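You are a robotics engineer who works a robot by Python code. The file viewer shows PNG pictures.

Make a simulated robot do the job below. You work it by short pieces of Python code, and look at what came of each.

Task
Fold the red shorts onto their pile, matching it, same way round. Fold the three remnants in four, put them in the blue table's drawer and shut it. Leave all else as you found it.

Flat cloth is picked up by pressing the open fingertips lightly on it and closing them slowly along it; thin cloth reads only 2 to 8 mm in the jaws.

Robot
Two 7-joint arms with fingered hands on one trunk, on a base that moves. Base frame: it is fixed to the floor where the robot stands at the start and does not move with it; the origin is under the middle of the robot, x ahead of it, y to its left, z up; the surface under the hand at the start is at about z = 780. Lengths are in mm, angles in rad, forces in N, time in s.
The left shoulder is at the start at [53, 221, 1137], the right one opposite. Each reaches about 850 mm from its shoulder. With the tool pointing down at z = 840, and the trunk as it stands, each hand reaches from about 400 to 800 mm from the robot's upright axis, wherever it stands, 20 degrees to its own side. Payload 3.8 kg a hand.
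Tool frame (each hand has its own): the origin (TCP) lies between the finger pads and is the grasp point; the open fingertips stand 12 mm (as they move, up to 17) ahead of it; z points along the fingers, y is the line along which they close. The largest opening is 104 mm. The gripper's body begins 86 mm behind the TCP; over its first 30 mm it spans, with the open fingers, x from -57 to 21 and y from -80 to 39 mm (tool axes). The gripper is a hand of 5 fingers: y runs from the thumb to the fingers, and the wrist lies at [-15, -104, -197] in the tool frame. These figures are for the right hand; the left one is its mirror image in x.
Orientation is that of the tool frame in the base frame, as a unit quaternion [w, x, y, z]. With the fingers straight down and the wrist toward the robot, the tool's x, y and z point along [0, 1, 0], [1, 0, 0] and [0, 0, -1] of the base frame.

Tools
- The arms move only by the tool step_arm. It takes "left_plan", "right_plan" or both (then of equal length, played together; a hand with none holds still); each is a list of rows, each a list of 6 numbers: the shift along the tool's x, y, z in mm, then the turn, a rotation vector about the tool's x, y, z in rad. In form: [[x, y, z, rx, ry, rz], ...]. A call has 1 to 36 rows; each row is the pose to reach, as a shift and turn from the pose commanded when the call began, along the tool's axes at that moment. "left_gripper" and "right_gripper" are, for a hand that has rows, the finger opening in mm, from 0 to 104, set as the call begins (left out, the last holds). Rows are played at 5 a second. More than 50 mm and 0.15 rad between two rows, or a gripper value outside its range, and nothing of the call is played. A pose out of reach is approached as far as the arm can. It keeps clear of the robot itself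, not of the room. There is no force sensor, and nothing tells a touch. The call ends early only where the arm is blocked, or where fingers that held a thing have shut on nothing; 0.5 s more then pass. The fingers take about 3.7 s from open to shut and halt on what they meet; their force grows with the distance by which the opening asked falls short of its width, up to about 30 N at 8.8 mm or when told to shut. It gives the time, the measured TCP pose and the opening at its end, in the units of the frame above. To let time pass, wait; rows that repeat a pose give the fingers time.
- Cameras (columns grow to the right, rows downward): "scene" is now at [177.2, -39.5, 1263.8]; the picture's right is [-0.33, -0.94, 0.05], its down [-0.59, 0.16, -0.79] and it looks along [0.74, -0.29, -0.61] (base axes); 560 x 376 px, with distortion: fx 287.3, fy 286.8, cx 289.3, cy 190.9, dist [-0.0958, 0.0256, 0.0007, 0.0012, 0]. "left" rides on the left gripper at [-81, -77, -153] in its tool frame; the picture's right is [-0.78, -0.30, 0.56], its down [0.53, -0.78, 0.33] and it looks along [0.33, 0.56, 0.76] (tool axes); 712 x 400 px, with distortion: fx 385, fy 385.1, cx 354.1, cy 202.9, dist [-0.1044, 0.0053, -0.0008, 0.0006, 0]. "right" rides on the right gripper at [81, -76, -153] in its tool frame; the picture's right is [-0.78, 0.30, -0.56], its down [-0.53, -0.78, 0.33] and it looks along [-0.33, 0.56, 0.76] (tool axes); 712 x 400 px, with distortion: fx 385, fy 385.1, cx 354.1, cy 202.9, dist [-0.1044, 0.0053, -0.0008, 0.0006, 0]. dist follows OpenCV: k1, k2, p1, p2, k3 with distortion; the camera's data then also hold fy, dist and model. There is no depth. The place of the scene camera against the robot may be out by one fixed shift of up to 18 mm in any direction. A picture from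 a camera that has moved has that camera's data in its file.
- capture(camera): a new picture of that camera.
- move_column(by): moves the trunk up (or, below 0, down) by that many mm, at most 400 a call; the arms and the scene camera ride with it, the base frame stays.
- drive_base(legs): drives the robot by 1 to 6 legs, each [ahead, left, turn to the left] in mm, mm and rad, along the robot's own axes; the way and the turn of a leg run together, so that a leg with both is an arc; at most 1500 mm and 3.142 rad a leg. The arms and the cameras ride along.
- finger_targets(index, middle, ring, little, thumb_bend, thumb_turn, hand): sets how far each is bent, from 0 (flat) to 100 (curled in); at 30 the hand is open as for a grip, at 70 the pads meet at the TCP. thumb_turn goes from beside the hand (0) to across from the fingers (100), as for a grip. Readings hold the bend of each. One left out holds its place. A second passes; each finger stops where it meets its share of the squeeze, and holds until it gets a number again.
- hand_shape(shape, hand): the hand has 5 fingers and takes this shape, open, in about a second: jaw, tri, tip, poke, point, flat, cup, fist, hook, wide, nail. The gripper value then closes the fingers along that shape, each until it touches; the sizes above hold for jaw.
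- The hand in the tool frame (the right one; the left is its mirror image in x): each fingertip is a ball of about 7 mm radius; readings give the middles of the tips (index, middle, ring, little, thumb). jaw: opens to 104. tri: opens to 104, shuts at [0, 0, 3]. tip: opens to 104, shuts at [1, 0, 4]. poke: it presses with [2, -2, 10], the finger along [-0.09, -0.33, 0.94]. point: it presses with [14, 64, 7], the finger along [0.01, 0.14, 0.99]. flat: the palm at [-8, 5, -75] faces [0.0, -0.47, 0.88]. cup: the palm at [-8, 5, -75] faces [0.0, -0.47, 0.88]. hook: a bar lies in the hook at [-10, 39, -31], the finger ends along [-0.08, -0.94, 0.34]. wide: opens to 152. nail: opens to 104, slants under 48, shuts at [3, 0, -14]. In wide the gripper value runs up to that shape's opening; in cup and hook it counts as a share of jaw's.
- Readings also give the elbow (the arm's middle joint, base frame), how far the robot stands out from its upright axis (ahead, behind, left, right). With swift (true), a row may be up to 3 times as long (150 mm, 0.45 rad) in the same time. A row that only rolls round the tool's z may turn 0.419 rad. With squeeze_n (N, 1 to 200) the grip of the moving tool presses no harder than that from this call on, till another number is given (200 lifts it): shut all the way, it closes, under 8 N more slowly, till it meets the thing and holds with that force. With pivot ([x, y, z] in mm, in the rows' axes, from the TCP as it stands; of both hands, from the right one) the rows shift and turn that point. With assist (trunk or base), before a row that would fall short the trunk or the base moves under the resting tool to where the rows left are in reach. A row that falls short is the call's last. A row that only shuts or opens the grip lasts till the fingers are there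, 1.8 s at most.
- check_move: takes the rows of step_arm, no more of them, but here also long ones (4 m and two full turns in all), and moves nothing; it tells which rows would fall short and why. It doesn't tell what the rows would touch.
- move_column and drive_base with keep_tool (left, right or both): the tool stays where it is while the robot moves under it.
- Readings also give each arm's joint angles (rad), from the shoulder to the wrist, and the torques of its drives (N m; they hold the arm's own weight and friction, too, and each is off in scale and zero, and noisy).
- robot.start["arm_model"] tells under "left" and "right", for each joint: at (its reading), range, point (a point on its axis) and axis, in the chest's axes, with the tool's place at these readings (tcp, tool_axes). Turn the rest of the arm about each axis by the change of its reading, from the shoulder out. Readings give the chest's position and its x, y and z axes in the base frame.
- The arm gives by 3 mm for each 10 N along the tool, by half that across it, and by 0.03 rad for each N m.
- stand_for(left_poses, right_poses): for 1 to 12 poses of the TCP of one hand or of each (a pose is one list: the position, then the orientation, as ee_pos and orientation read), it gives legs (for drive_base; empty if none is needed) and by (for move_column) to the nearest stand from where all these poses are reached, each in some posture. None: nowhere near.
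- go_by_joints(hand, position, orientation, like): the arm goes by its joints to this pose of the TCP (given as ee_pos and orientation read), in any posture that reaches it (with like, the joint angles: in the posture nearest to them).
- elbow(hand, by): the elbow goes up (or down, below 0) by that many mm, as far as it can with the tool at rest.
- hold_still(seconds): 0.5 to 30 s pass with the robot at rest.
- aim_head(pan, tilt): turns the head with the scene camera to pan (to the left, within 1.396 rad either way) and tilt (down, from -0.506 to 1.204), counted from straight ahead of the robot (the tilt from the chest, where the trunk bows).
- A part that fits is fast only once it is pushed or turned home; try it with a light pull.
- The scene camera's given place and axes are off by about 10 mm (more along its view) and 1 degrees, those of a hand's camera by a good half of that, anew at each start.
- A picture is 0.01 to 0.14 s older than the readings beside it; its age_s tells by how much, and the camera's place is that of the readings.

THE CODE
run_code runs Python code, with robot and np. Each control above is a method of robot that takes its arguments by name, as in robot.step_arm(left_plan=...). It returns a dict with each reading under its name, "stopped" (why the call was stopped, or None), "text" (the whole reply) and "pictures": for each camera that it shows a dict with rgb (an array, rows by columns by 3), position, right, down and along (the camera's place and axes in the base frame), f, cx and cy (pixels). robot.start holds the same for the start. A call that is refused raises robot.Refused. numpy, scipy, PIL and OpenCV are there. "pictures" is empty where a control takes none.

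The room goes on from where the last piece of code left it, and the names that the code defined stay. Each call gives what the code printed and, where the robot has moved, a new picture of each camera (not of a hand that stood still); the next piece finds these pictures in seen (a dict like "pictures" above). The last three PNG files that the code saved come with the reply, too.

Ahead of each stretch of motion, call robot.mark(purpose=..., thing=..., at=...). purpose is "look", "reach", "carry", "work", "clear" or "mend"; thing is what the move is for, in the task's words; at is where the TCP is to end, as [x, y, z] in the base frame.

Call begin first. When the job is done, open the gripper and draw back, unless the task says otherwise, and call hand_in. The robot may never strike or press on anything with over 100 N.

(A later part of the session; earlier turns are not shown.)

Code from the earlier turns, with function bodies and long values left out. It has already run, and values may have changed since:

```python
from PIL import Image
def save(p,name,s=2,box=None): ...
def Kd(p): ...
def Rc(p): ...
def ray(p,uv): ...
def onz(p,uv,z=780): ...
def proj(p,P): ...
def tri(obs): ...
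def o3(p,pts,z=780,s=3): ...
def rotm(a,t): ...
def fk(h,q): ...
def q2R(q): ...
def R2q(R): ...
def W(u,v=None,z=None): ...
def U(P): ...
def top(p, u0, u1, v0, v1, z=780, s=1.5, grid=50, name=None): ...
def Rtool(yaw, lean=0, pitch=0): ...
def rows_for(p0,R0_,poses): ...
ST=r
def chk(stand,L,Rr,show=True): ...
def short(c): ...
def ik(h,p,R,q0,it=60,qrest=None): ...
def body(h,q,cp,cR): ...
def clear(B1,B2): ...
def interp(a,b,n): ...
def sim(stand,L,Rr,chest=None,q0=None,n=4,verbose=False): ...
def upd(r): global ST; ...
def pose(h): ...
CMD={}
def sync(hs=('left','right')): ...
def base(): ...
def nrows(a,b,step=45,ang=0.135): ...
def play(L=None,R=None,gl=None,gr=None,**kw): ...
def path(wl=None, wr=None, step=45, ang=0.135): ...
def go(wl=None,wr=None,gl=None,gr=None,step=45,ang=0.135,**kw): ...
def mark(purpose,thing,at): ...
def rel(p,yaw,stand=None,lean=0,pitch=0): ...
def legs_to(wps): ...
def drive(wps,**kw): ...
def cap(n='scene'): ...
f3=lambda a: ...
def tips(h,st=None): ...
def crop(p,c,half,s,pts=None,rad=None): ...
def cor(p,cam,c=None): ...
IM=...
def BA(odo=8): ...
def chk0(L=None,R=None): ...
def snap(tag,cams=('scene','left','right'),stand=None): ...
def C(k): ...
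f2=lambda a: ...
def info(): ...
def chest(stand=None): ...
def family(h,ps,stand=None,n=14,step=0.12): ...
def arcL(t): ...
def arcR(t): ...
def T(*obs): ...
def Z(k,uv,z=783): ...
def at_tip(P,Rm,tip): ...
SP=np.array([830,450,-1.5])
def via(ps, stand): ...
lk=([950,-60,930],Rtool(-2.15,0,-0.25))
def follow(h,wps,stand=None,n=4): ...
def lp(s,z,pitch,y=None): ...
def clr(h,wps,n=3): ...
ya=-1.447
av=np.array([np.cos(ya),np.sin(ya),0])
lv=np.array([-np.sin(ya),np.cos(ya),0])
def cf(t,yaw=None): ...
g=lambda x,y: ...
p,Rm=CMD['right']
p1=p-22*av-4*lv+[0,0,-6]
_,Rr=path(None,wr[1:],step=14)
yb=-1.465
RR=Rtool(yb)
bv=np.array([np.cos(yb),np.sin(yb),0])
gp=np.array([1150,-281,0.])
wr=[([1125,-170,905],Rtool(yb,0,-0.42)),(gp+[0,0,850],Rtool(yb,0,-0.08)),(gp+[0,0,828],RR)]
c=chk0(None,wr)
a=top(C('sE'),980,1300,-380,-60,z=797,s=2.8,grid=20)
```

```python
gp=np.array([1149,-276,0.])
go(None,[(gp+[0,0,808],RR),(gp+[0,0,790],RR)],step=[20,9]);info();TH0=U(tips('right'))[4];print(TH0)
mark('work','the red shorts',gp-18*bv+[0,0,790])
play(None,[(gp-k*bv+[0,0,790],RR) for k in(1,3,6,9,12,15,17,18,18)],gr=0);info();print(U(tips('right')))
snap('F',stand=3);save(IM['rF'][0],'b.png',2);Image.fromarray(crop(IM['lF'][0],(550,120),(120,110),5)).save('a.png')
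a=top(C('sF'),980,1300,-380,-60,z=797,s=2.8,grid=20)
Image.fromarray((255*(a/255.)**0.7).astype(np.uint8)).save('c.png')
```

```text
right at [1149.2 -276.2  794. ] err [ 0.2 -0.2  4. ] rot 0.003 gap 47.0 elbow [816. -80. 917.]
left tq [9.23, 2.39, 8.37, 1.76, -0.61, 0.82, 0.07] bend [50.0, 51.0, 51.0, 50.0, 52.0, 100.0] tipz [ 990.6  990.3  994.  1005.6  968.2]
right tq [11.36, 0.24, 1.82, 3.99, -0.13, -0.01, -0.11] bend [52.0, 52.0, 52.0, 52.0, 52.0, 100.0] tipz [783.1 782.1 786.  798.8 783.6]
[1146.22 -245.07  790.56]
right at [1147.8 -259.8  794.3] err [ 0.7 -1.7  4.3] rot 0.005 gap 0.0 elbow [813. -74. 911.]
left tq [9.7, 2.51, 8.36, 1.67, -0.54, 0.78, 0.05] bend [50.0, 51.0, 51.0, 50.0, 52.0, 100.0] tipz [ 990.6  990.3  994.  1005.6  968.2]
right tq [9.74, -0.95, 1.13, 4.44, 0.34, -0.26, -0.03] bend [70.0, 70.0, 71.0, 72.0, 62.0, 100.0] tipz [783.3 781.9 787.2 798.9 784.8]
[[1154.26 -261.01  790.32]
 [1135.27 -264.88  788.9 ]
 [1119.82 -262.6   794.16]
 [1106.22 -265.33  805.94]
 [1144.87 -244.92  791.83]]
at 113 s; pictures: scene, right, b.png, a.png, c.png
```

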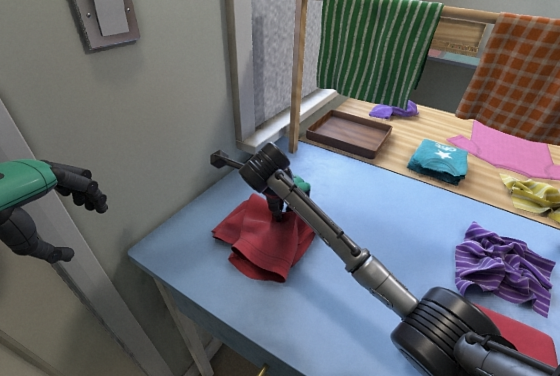

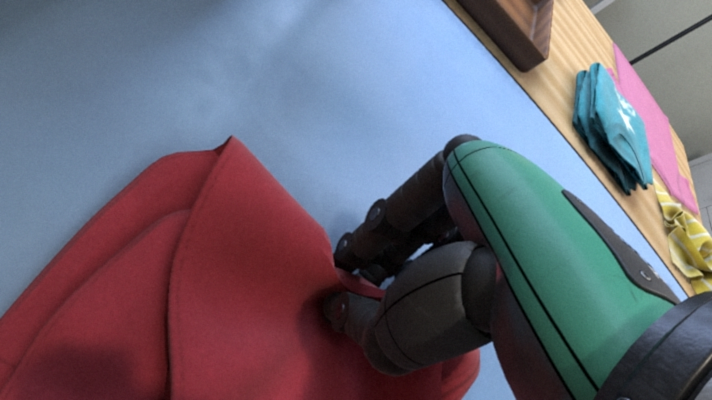

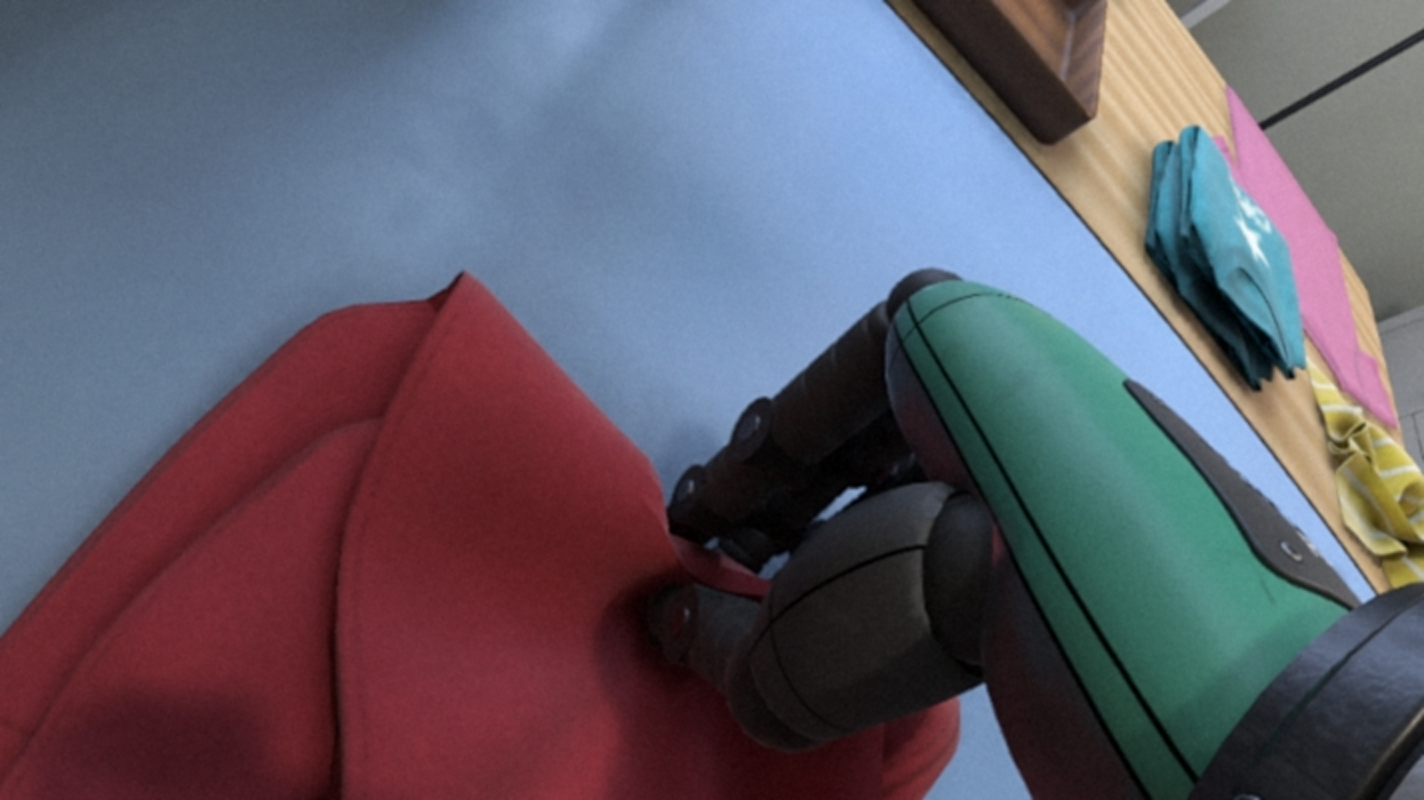

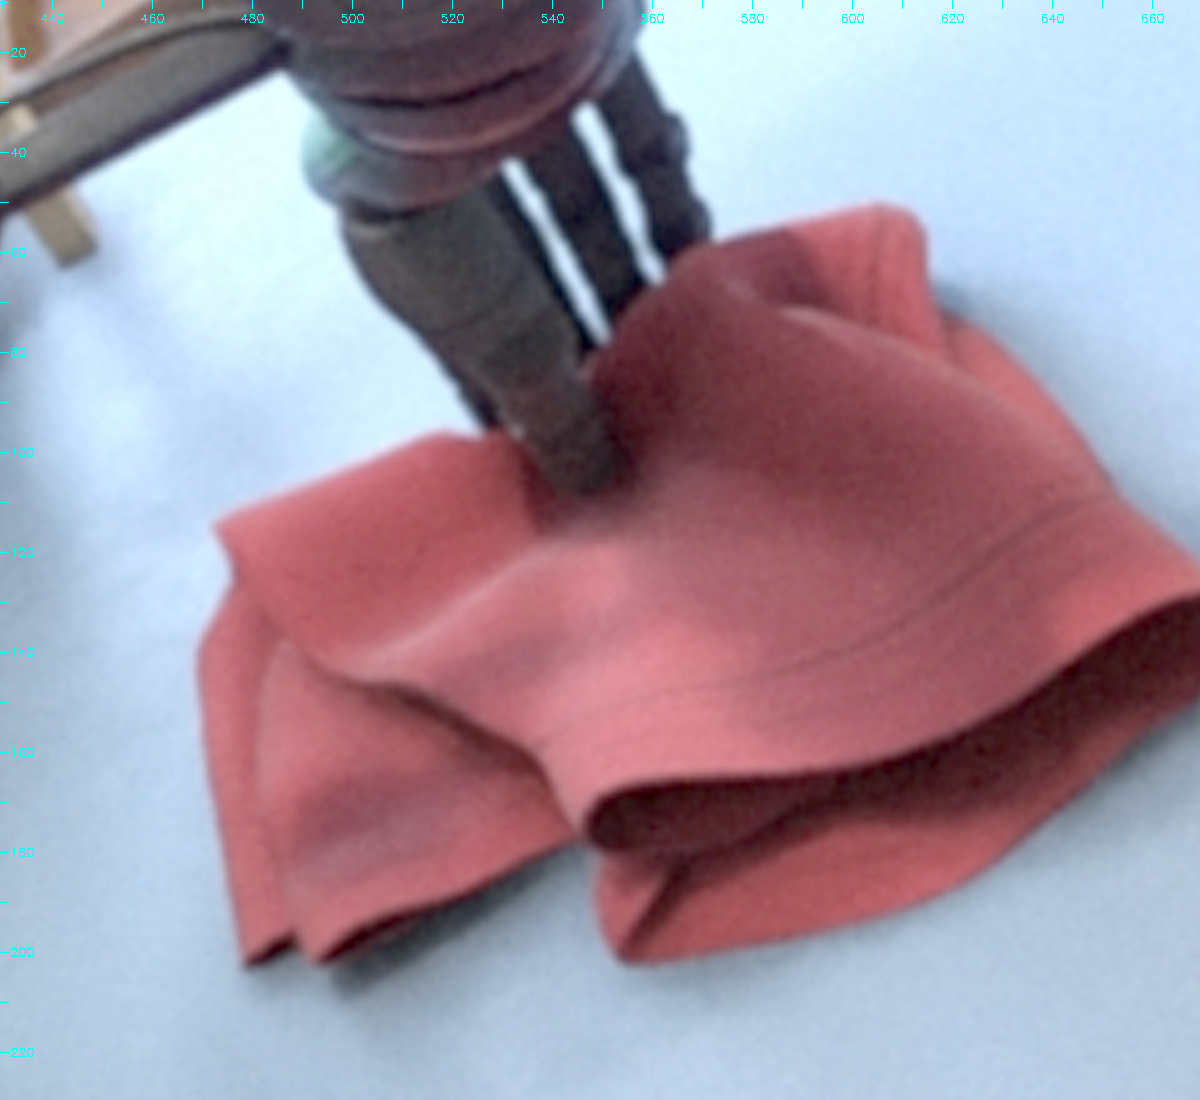

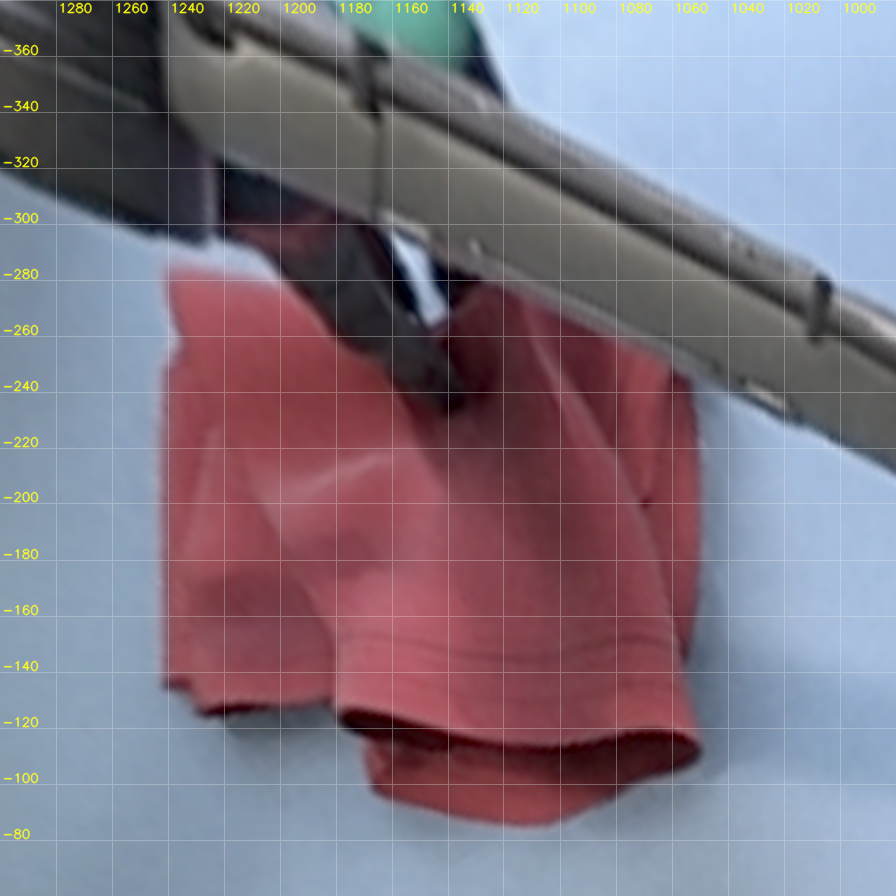

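```python
hang=([711,-95,990],Rtool(-1.55,0,-0.15))
h1=via(hang,SP);l1=via(lk,SP);print(h1[0],l1[0])
wr=[([1146,-250,830],Rtool(yb,0,-0.02)),([1141,-222,890],Rtool(yb,0,-0.07)),([1134,-190,950],Rtool(yb,0,-0.12)),([1125,-180,990],Rtool(-1.3,0,-0.15)),h1]
c=chk0([l1],wr);assert c=='OK',c
mark('carry','the red shorts',hang[0])
go(None,wr[:4],step=20,ang=0.08)
snap('G',stand=3);save(IM['rG'][0],'b.png',2);save(IM['lG'][0],'a.png',2);save(IM['sG'][0],'c.png',4,(150,50,450,300))
```

```text
[1115.65 -178.64  990.  ] [1253.9    19.43  930.  ]
Traceback (most recent call last):
  File "code56", line 5, in <module>
    c=chk0([l1],wr);assert c=='OK',c
  File "code14", line 14, in chk0
    return short(robot.check_move(**kw))
                 ~~~~~~~~~~~~~~~~^^^^^^
Refused: give rows for one hand, or as many for the one as for the other
at 113 s; pictures: none, as the robot has not moved
```

```python
def chk0(L=None,R=None):
    kw={};n=max(len(L or []),len(R or []))
    for h,ps in(('left',L),('right',R)):
        if ps: kw[h+'_plan']=rows_for(*CMD[h],[(np.array(p,float),Rm) for p,Rm in ps+[ps[-1]]*(n-len(ps))])
    return short(robot.check_move(**kw))
c=chk0([l1],wr);assert c=='OK',c
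mark('carry','the red shorts',hang[0])
go(None,wr[:4],step=20,ang=0.08)
snap('G',stand=3);save(IM['rG'][0],'b.png',2);save(IM['lG'][0],'a.png',2);save(IM['sG'][0],'c.png',4,(150,50,450,300))
```

```text
right at [1125.4 -180.5  990.2] err [ 0.4 -0.5  0.2] rot 0.005 gap 0.0 elbow [867. -26. 918.]
at 117 s; pictures: scene, right, b.png, a.png, c.png
```

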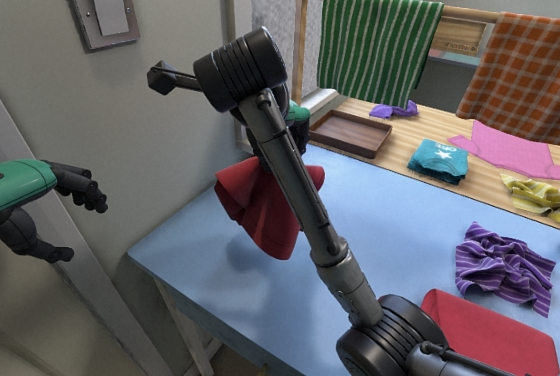

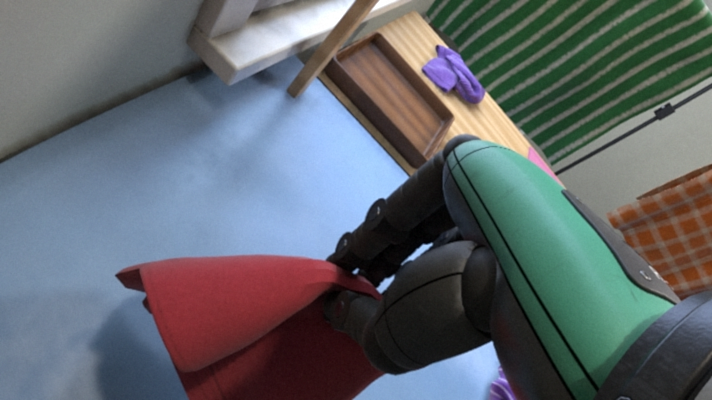

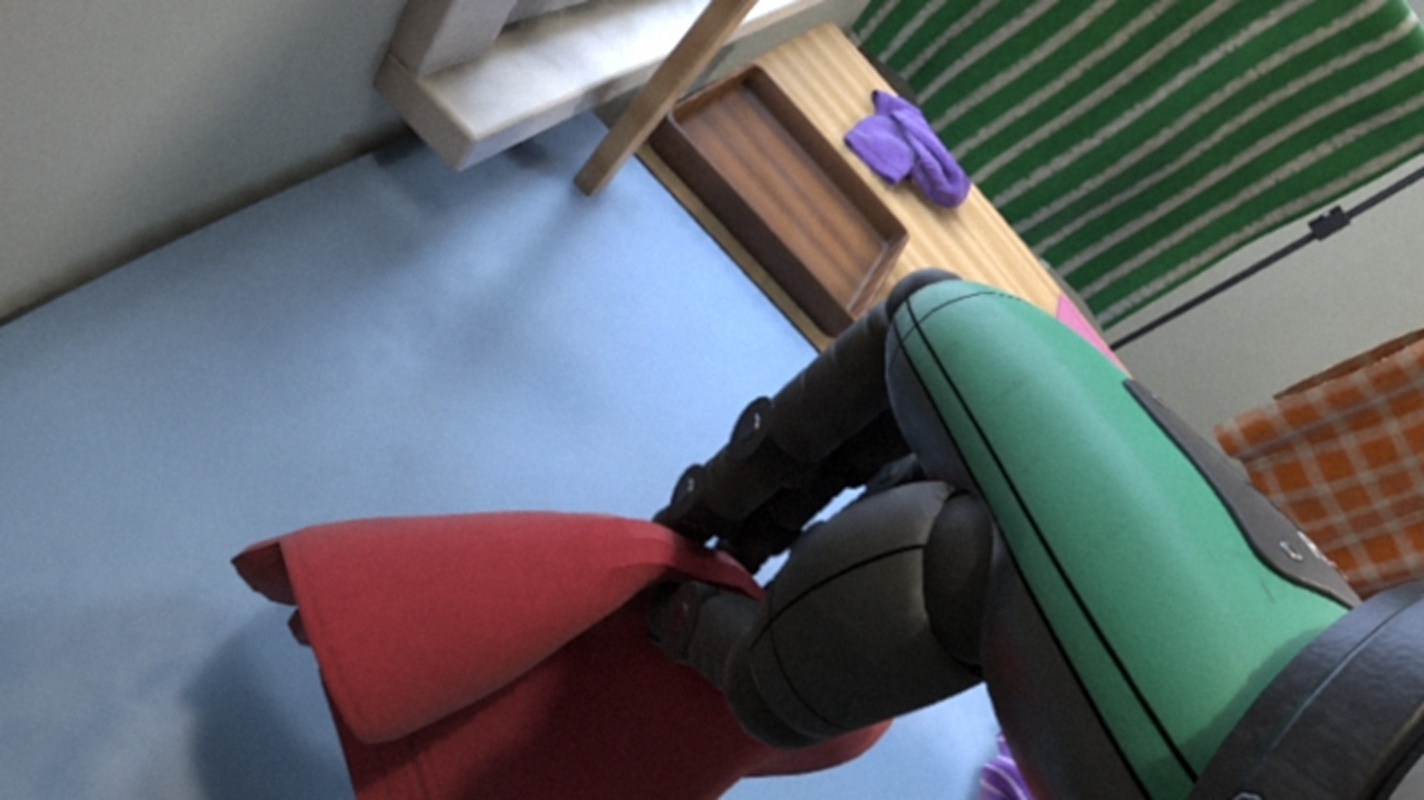

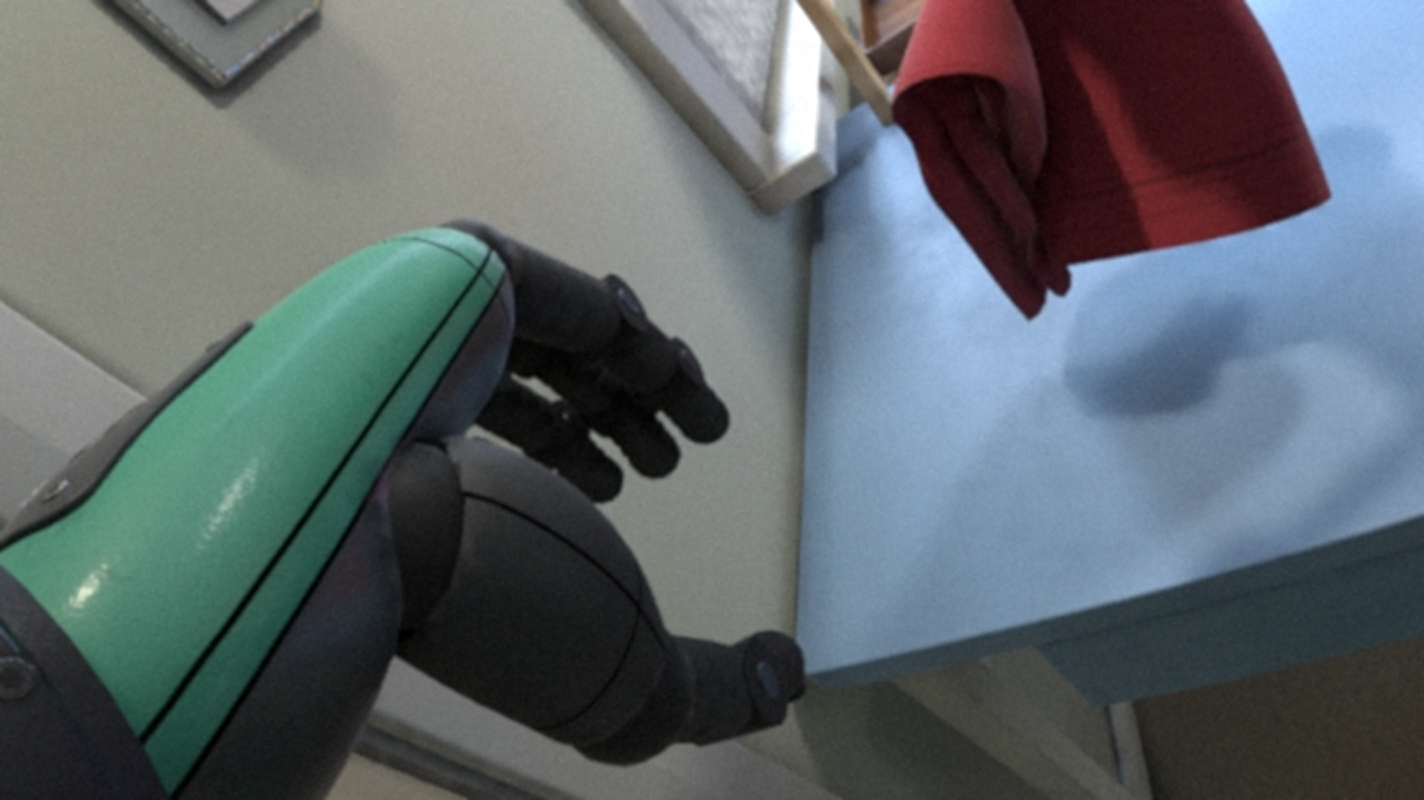

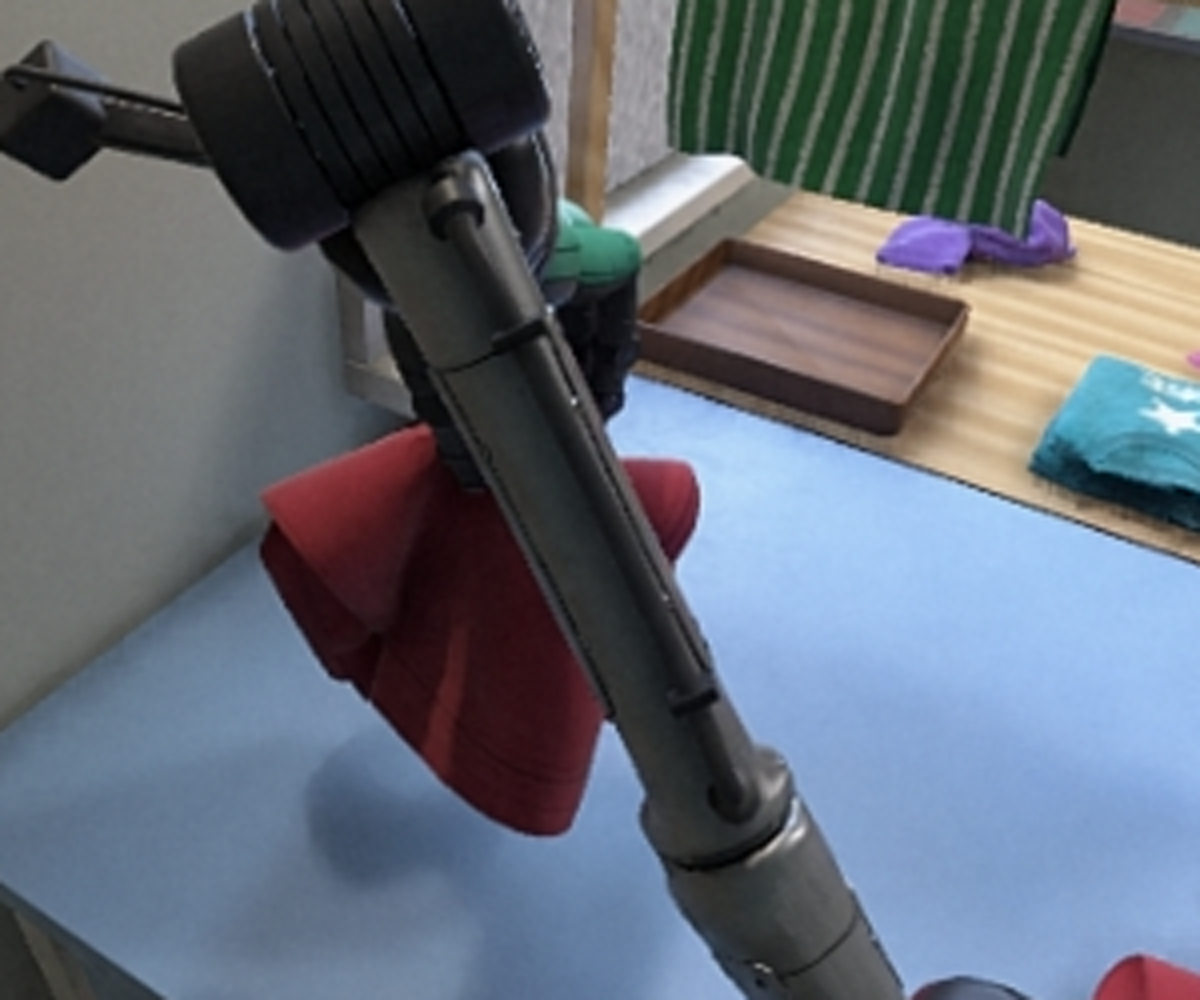

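```python
l1=via(([950,-50,940],Rtool(-2.15,0,-0.25)),SP)
go([l1],[h1],step=25,ang=0.09)
drive([tuple(SP)])
upd(robot.aim_head(pan=-0.15,tilt=0.6))
print(pose('right')[0],pose('left')[0],U(ST['left_elbow']),U(ST['right_elbow']))
snap('H',stand=4);save(IM['rH'][0],'b.png',2);save(IM['lH'][0],'a.png',2);save(IM['sH'][0],'c.png',3)
```

```text
left at [1247.3   26.7  939.6] err [ 0.7  0.3 -0.4] rot 0.007 gap 49.4 elbow [1241.  494. 1021.]
right at [1115.8 -178.9  990.1] err [ 0.2 -0.2  0.1] rot 0.009 gap 0.0 elbow [798. -88. 915.]
STOPPED: stopped in leg 1: the robot was blocked (the scanner: something stands in an arm's way); the commanded pose is now the measured one
base [812.6  413.    -1.31] stands out [570.0, 350.0, 520.0, 350.0]
[ 799.54 -146.52  990.2 ] [1026.23  -55.87  939.5 ] [1292.68  327.69 1021.  ] [594.48 111.56 914.8 ]
at 130 s; pictures: scene, right, left, b.png, a.png, c.png
```

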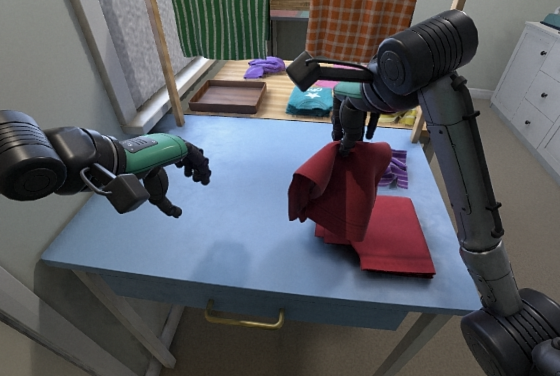

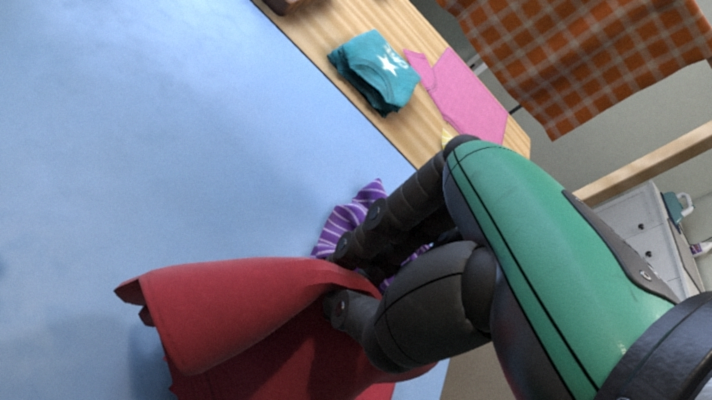

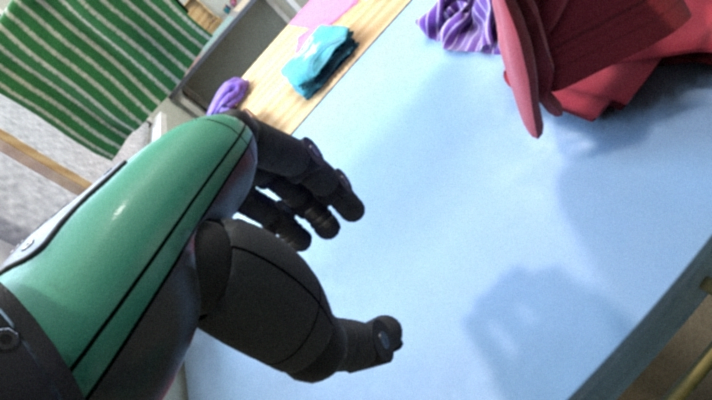

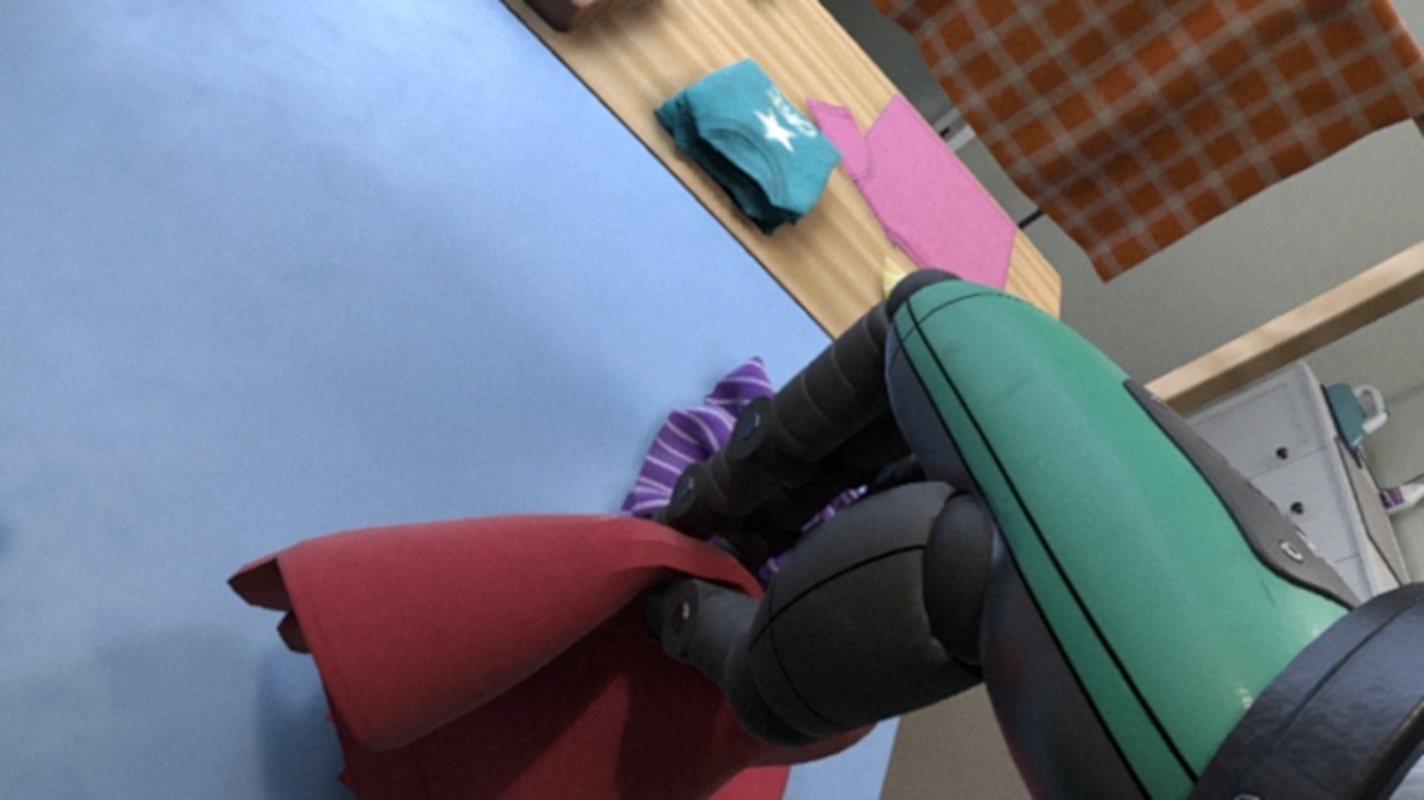

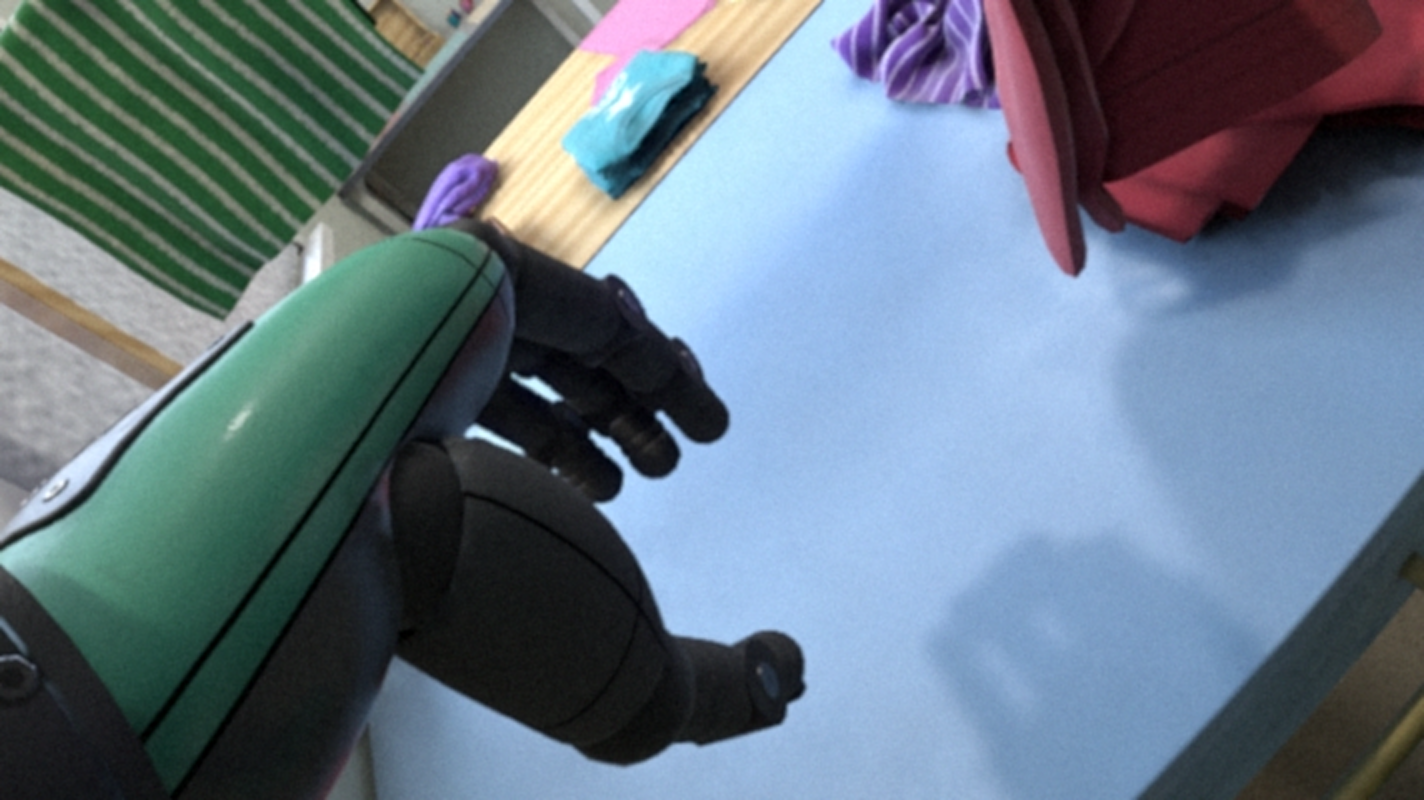

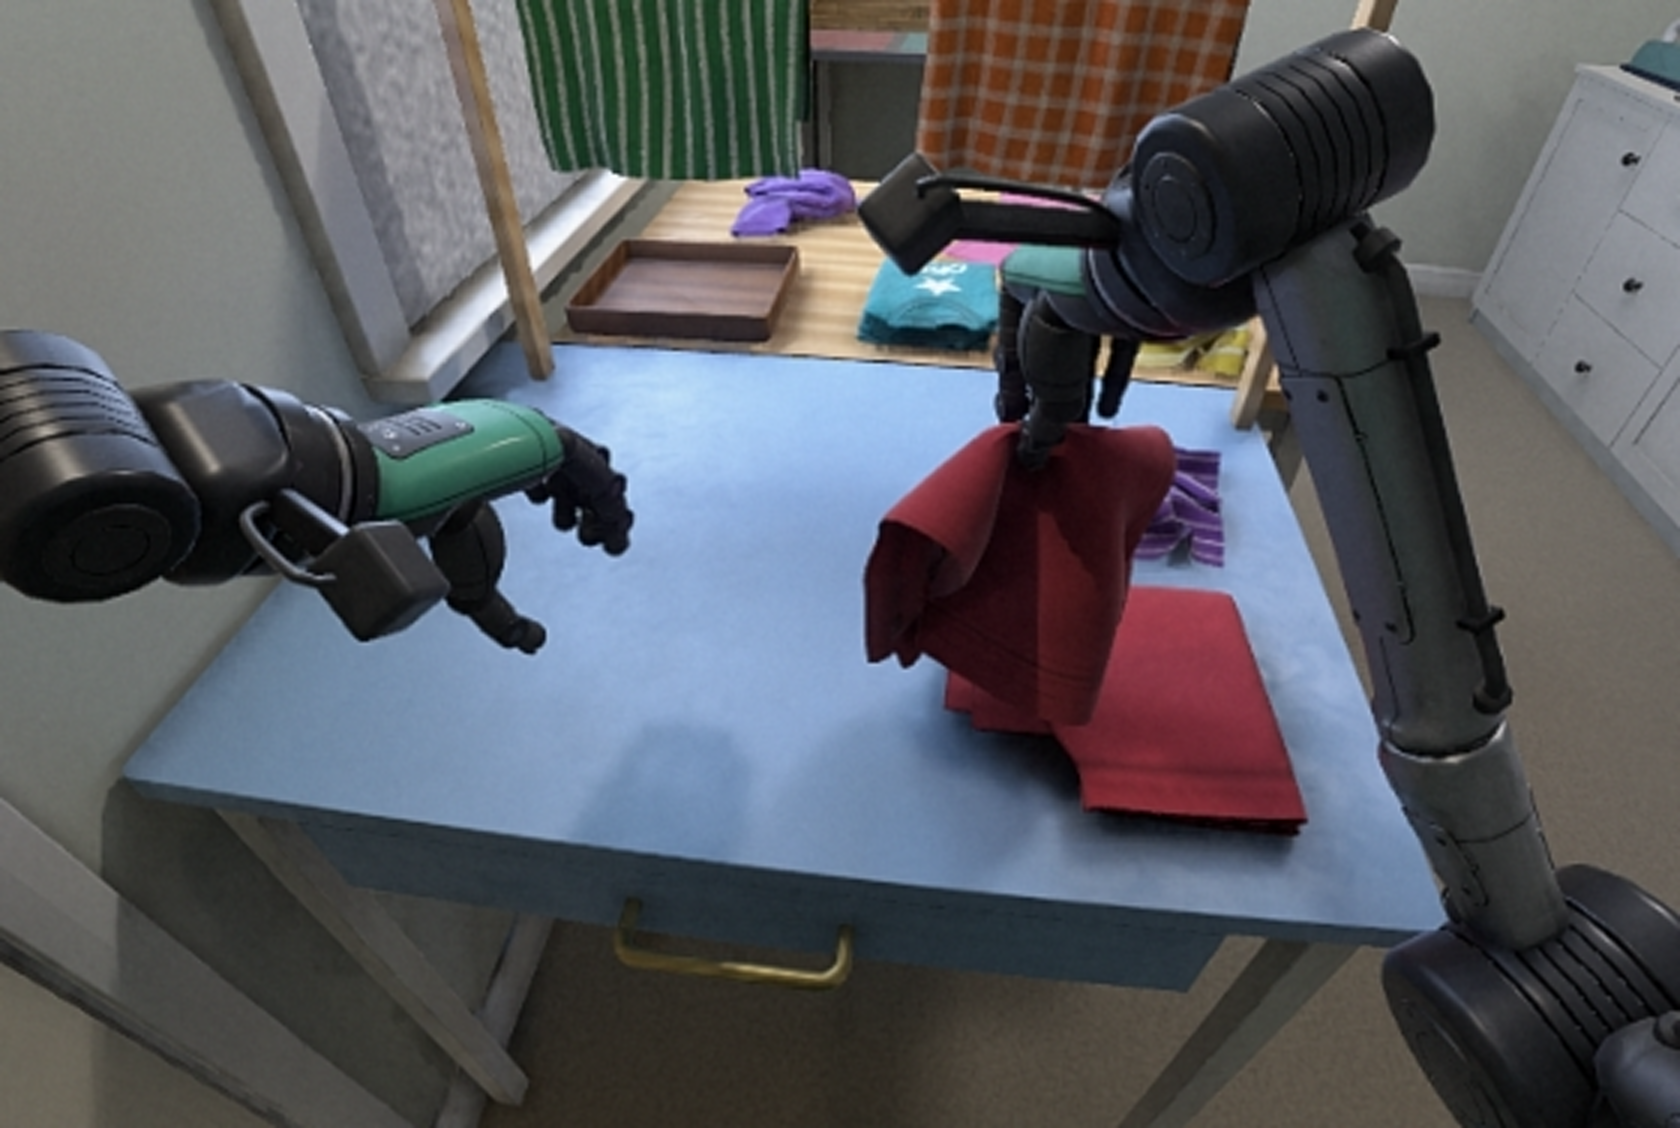

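```python
print('tcp',pose('right'))
print('waist centre',T(('sH',f3((1088,720))),('lH',f2((1382,35)))))
print('hem o1',T(('sH',f3((872,660))),('lH',f2((1074,276)))))
print('hem o2',T(('sH',f3((905,666))),('lH',f2((1118,230)))))
print('waist outer',T(('sH',f3((920,652))),('lH',f2((1103,183)))))
print('fold outer',T(('sH',f3((880,520))),('rH',f2((272,553)))))
print('fold inner',T(('sH',f3((1172,445))),('rH',f2((872,725)))))
print('pile',Z('sH',f3([(1082,806),(1306,820),(1228,592),(975,727),(946,708)]),802))
print('handle',T(('sH',f3((625,957))),('sd',f3((897,932))),('ld',(566,77))),T(('sH',f3((838,976))),('sd',f3((1085,1058))),('l0',(416,128))))
```

```text
tcp (array([ 799.54, -146.52,  990.2 ]), array([[ 0.98,  0.22,  0.03],
       [ 0.22, -0.96, -0.15],
       [-0.01,  0.15, -0.99]]))
waist centre (array([743.9, -81.2, 831.3]), [4.3, 4.3])
hem o1 (array([ 875.8, -128.4,  819.6]), [2.2, 2.2])
hem o2 (array([ 854.1, -121.1,  825.3]), [1.7, 1.7])
waist outer (array([ 845.2, -127.4,  837.5]), [1.6, 1.6])
fold outer (array([870.9, -90.9, 969.7]), [0.7, 0.7])
fold inner (array([ 722.2, -151.8,  982.4]), [3.4, 3.4])
pile [[ 744.   -45.8  802. ]
 [ 611.4  -47.3  802. ]
 [ 618.4 -241.4  802. ]
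 [ 807.2  -97.5  802. ]
 [ 825.9 -110.9  802. ]]
handle (array([1015. ,   31.3,  708.2]), [2.2, 0.2, 2.2]) (array([878.9,  32.6, 712.1]), [1.6, 1.4, 0.2])
at 130 s; pictures: none, as the robot has not moved
```

```python
yp=-1.55
for pt in(0.1,0.25,0.4):
    w=[([713,-85,995],Rtool(yp,0,pt))];print(pt,chk0(None,w),clr('right',w))
wr=[([713,-85,995],Rtool(yp,0,0.25)),([713,-130,945],Rtool(yp,0,0.3)),([712,-185,890],Rtool(yp,0,0.3)),([711,-230,850],Rtool(yp,0,0.25)),([711,-210,822],Rtool(yp,0,0.1))]
print(chk0(None,wr));follow('right',wr)
```

```text
0.1 OK [138]
0.25 OK [144]
0.4 OK [149]
OK
[713. -85. 995.] e 0 elbow [ 432.   85. 1056.] wrist [ 697.  -33. 1212.] [ 1.13  0.97 -0.67  2.13  1.09 -1.91  1.07]
[ 713. -130.  945.] e 0 elbow [ 444.   82. 1041.] wrist [ 697.  -89. 1164.] [ 1.1   0.92 -0.74  1.93  1.01 -1.79  0.96]
[ 712. -185.  890.] e 0 elbow [ 464.   75. 1027.] wrist [ 696. -144. 1109.] [ 1.08  0.83 -0.81  1.69  0.91 -1.63  0.83]
[ 711. -230.  850.] e 0 elbow [ 482.   68. 1017.] wrist [ 695. -178. 1067.] [ 1.08  0.76 -0.85  1.51  0.83 -1.48  0.76]
[ 711. -210.  822.] e 0 elbow [ 452.   95. 1005.] wrist [ 694. -126. 1029.] [ 0.94  0.87 -0.87  1.72  0.68 -1.34  0.92]
at 130 s; pictures: scene
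```

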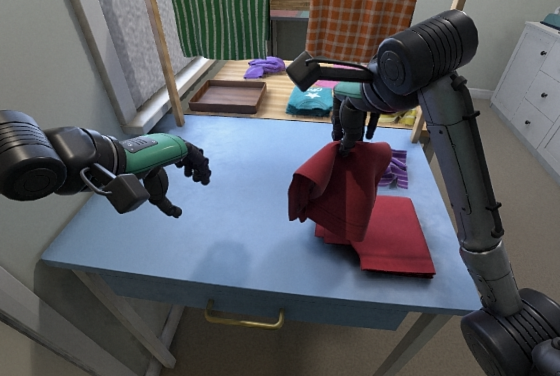

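```python
mark('carry','the red shorts',[711,-210,822])
w=[([713,-85,995],Rtool(yp,0,0.35))];c=chk0(None,w);assert c=='OK',c
go(None,w,step=18,ang=0.07)
snap('I',stand=4);save(IM['rI'][0],'b.png',2);save(IM['lI'][0],'a.png',4,(430,0,712,200));save(IM['sI'][0],'c.png',5,(280,90,500,310))
```

```text
right at [712.7 -84.9 994.9] err [-0.3  0.1 -0.1] rot 0.006 gap 0.0 elbow [ 451.   76. 1042.]
at 133 s; pictures: scene, right, b.png, a.png, c.png
```

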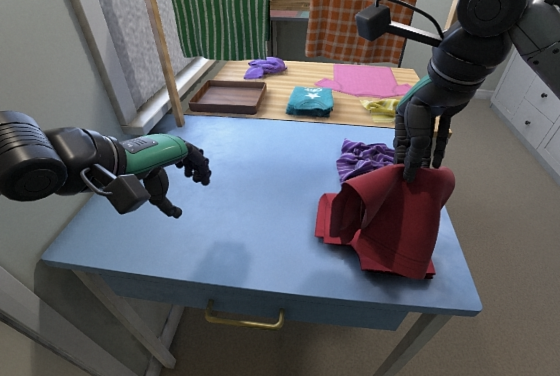

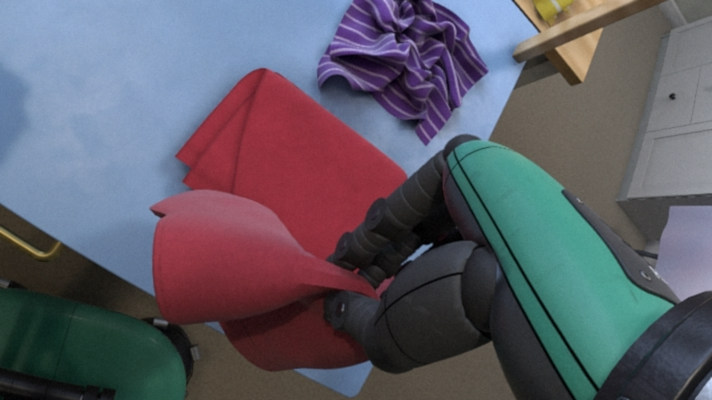

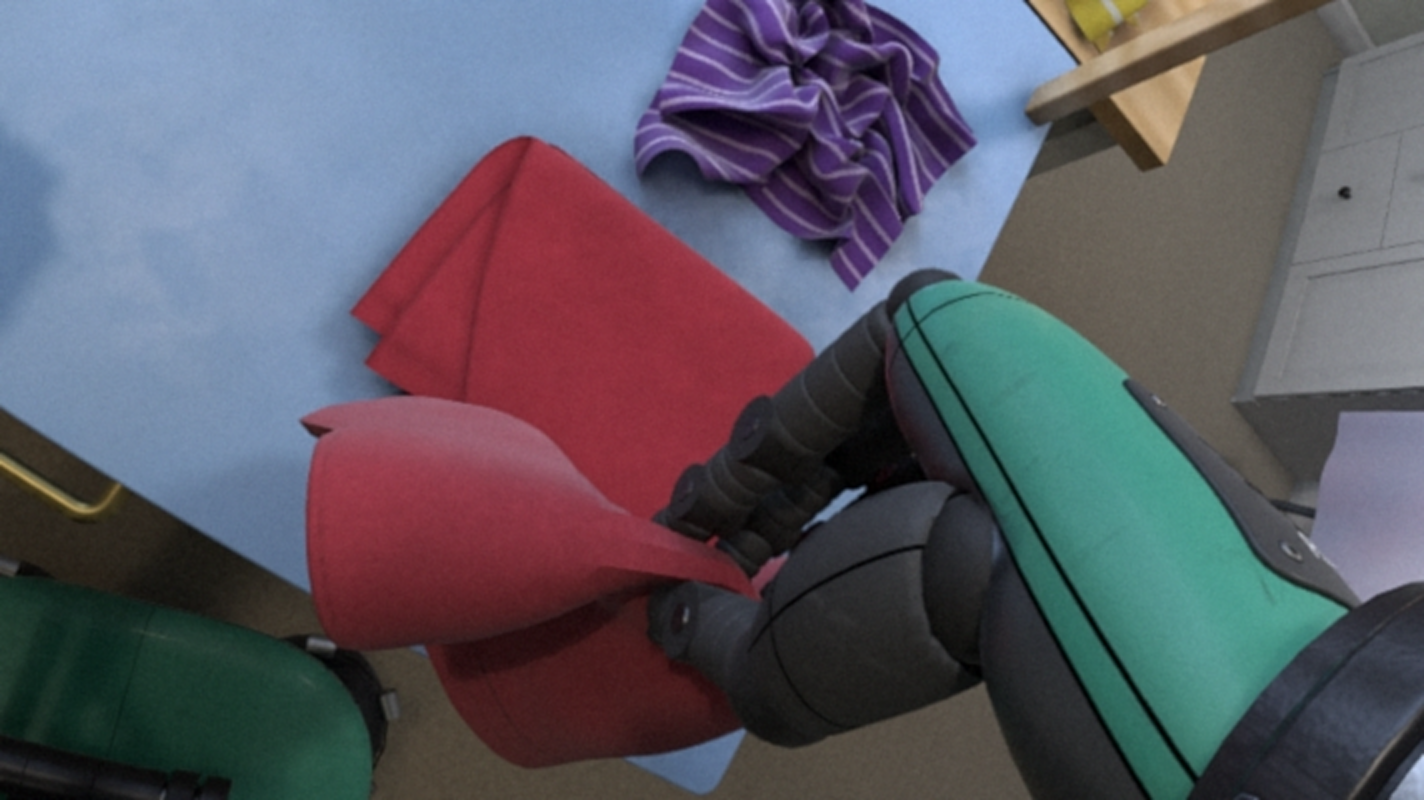

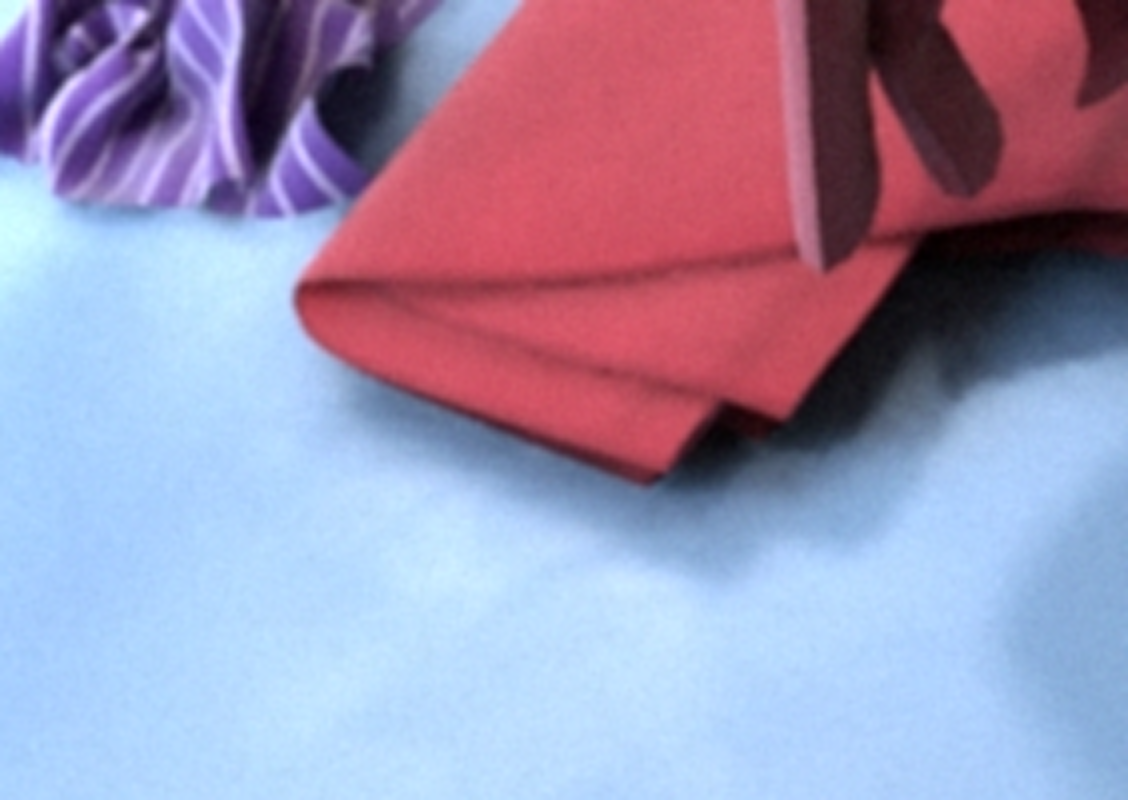

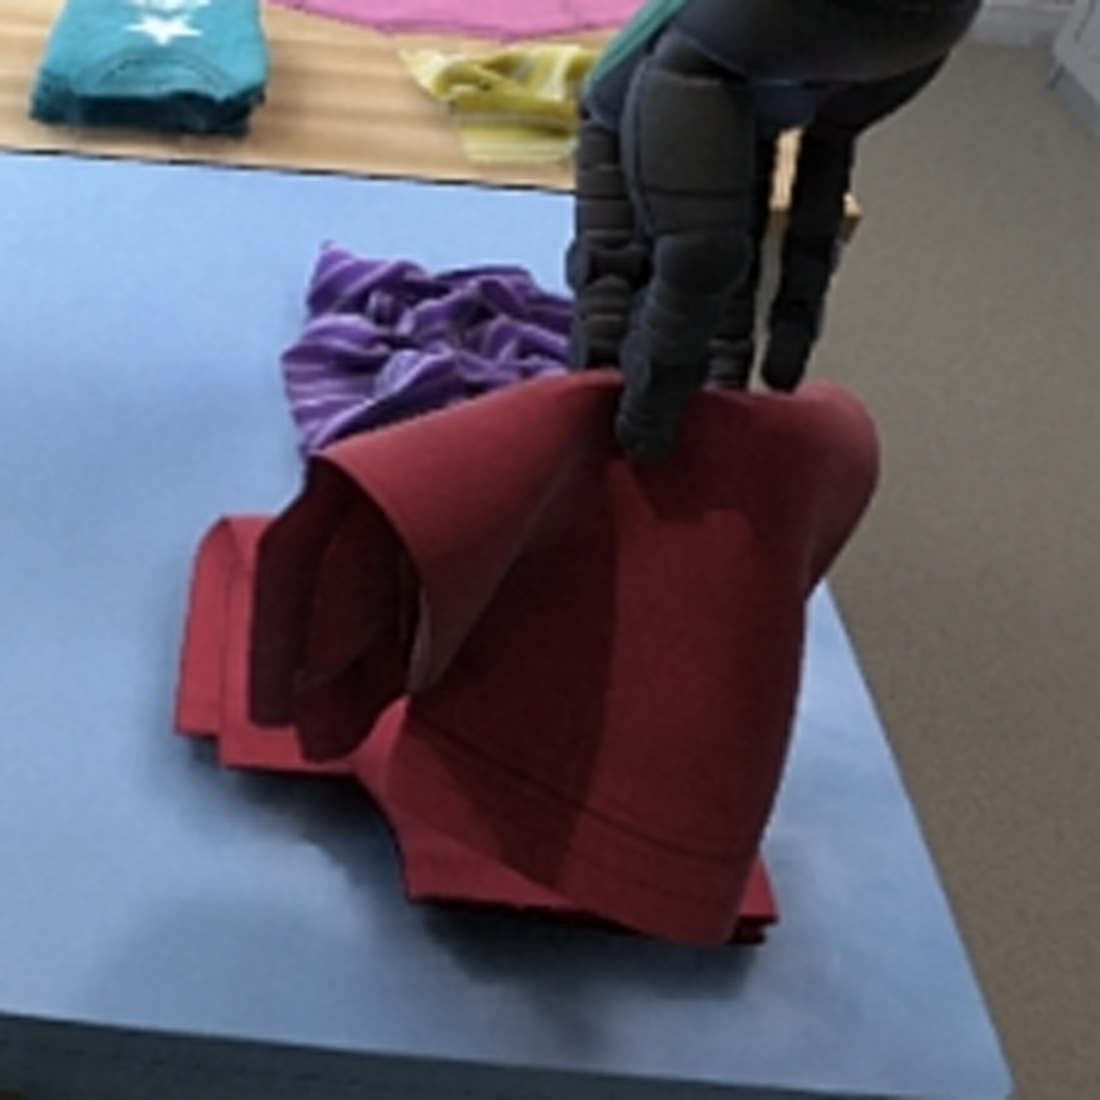

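```python
gs=lambda x,y:(280+x/5-0.4,90+y/5-0.4);gl_=lambda x,y:(430+x/4-0.4,y/4-0.4)
print('o1',T(('sI',gs(255,720)),('lI',gl_(822,268))))
print('o2',T(('sI',gs(312,757)),('lI',gl_(968,196))))
print('wo',T(('sI',gs(385,785)),('lI',gl_(1078,105))))
print('wc',T(('sI',gs(722,945)),('rI',f2((525,767)))))
print('fold outer',T(('sI',gs(312,456)),('rI',f2((318,440)))))
print('pile fold outer',T(('sI',gs(228,517)),('lI',gl_(298,285)),('rI',f2((530,137)))),'hem',T(('sI',gs(174,731)),('lI',gl_(655,480)),('rI',f2((351,313)))),T(('sI',gs(220,767)),('lI',gl_(790,418)),('rI',f2((365,362)))))
```

```text
o1 (array([799.8, -92.1, 831. ]), [3.0, 3.0])
o2 (array([780.2, -75.3, 833.7]), [3.0, 3.0])
wo (array([754.7, -67.8, 832.5]), [1.9, 1.9])
wc (array([671.1,   8.7, 870.6]), [3.5, 3.5])
fold outer (array([800.5, -63.5, 985. ]), [0.4, 0.4])
pile fold outer (array([ 808.1, -231.9,  801.7]), [2.7, 1.8, 1.1]) hem (array([ 827.6, -114.9,  793.3]), [2.7, 2.4, 2.2]) (array([809.2, -97.9, 796.6]), [1.5, 1.4, 0.2])
at 133 s; pictures: none, as the robot has not moved
```

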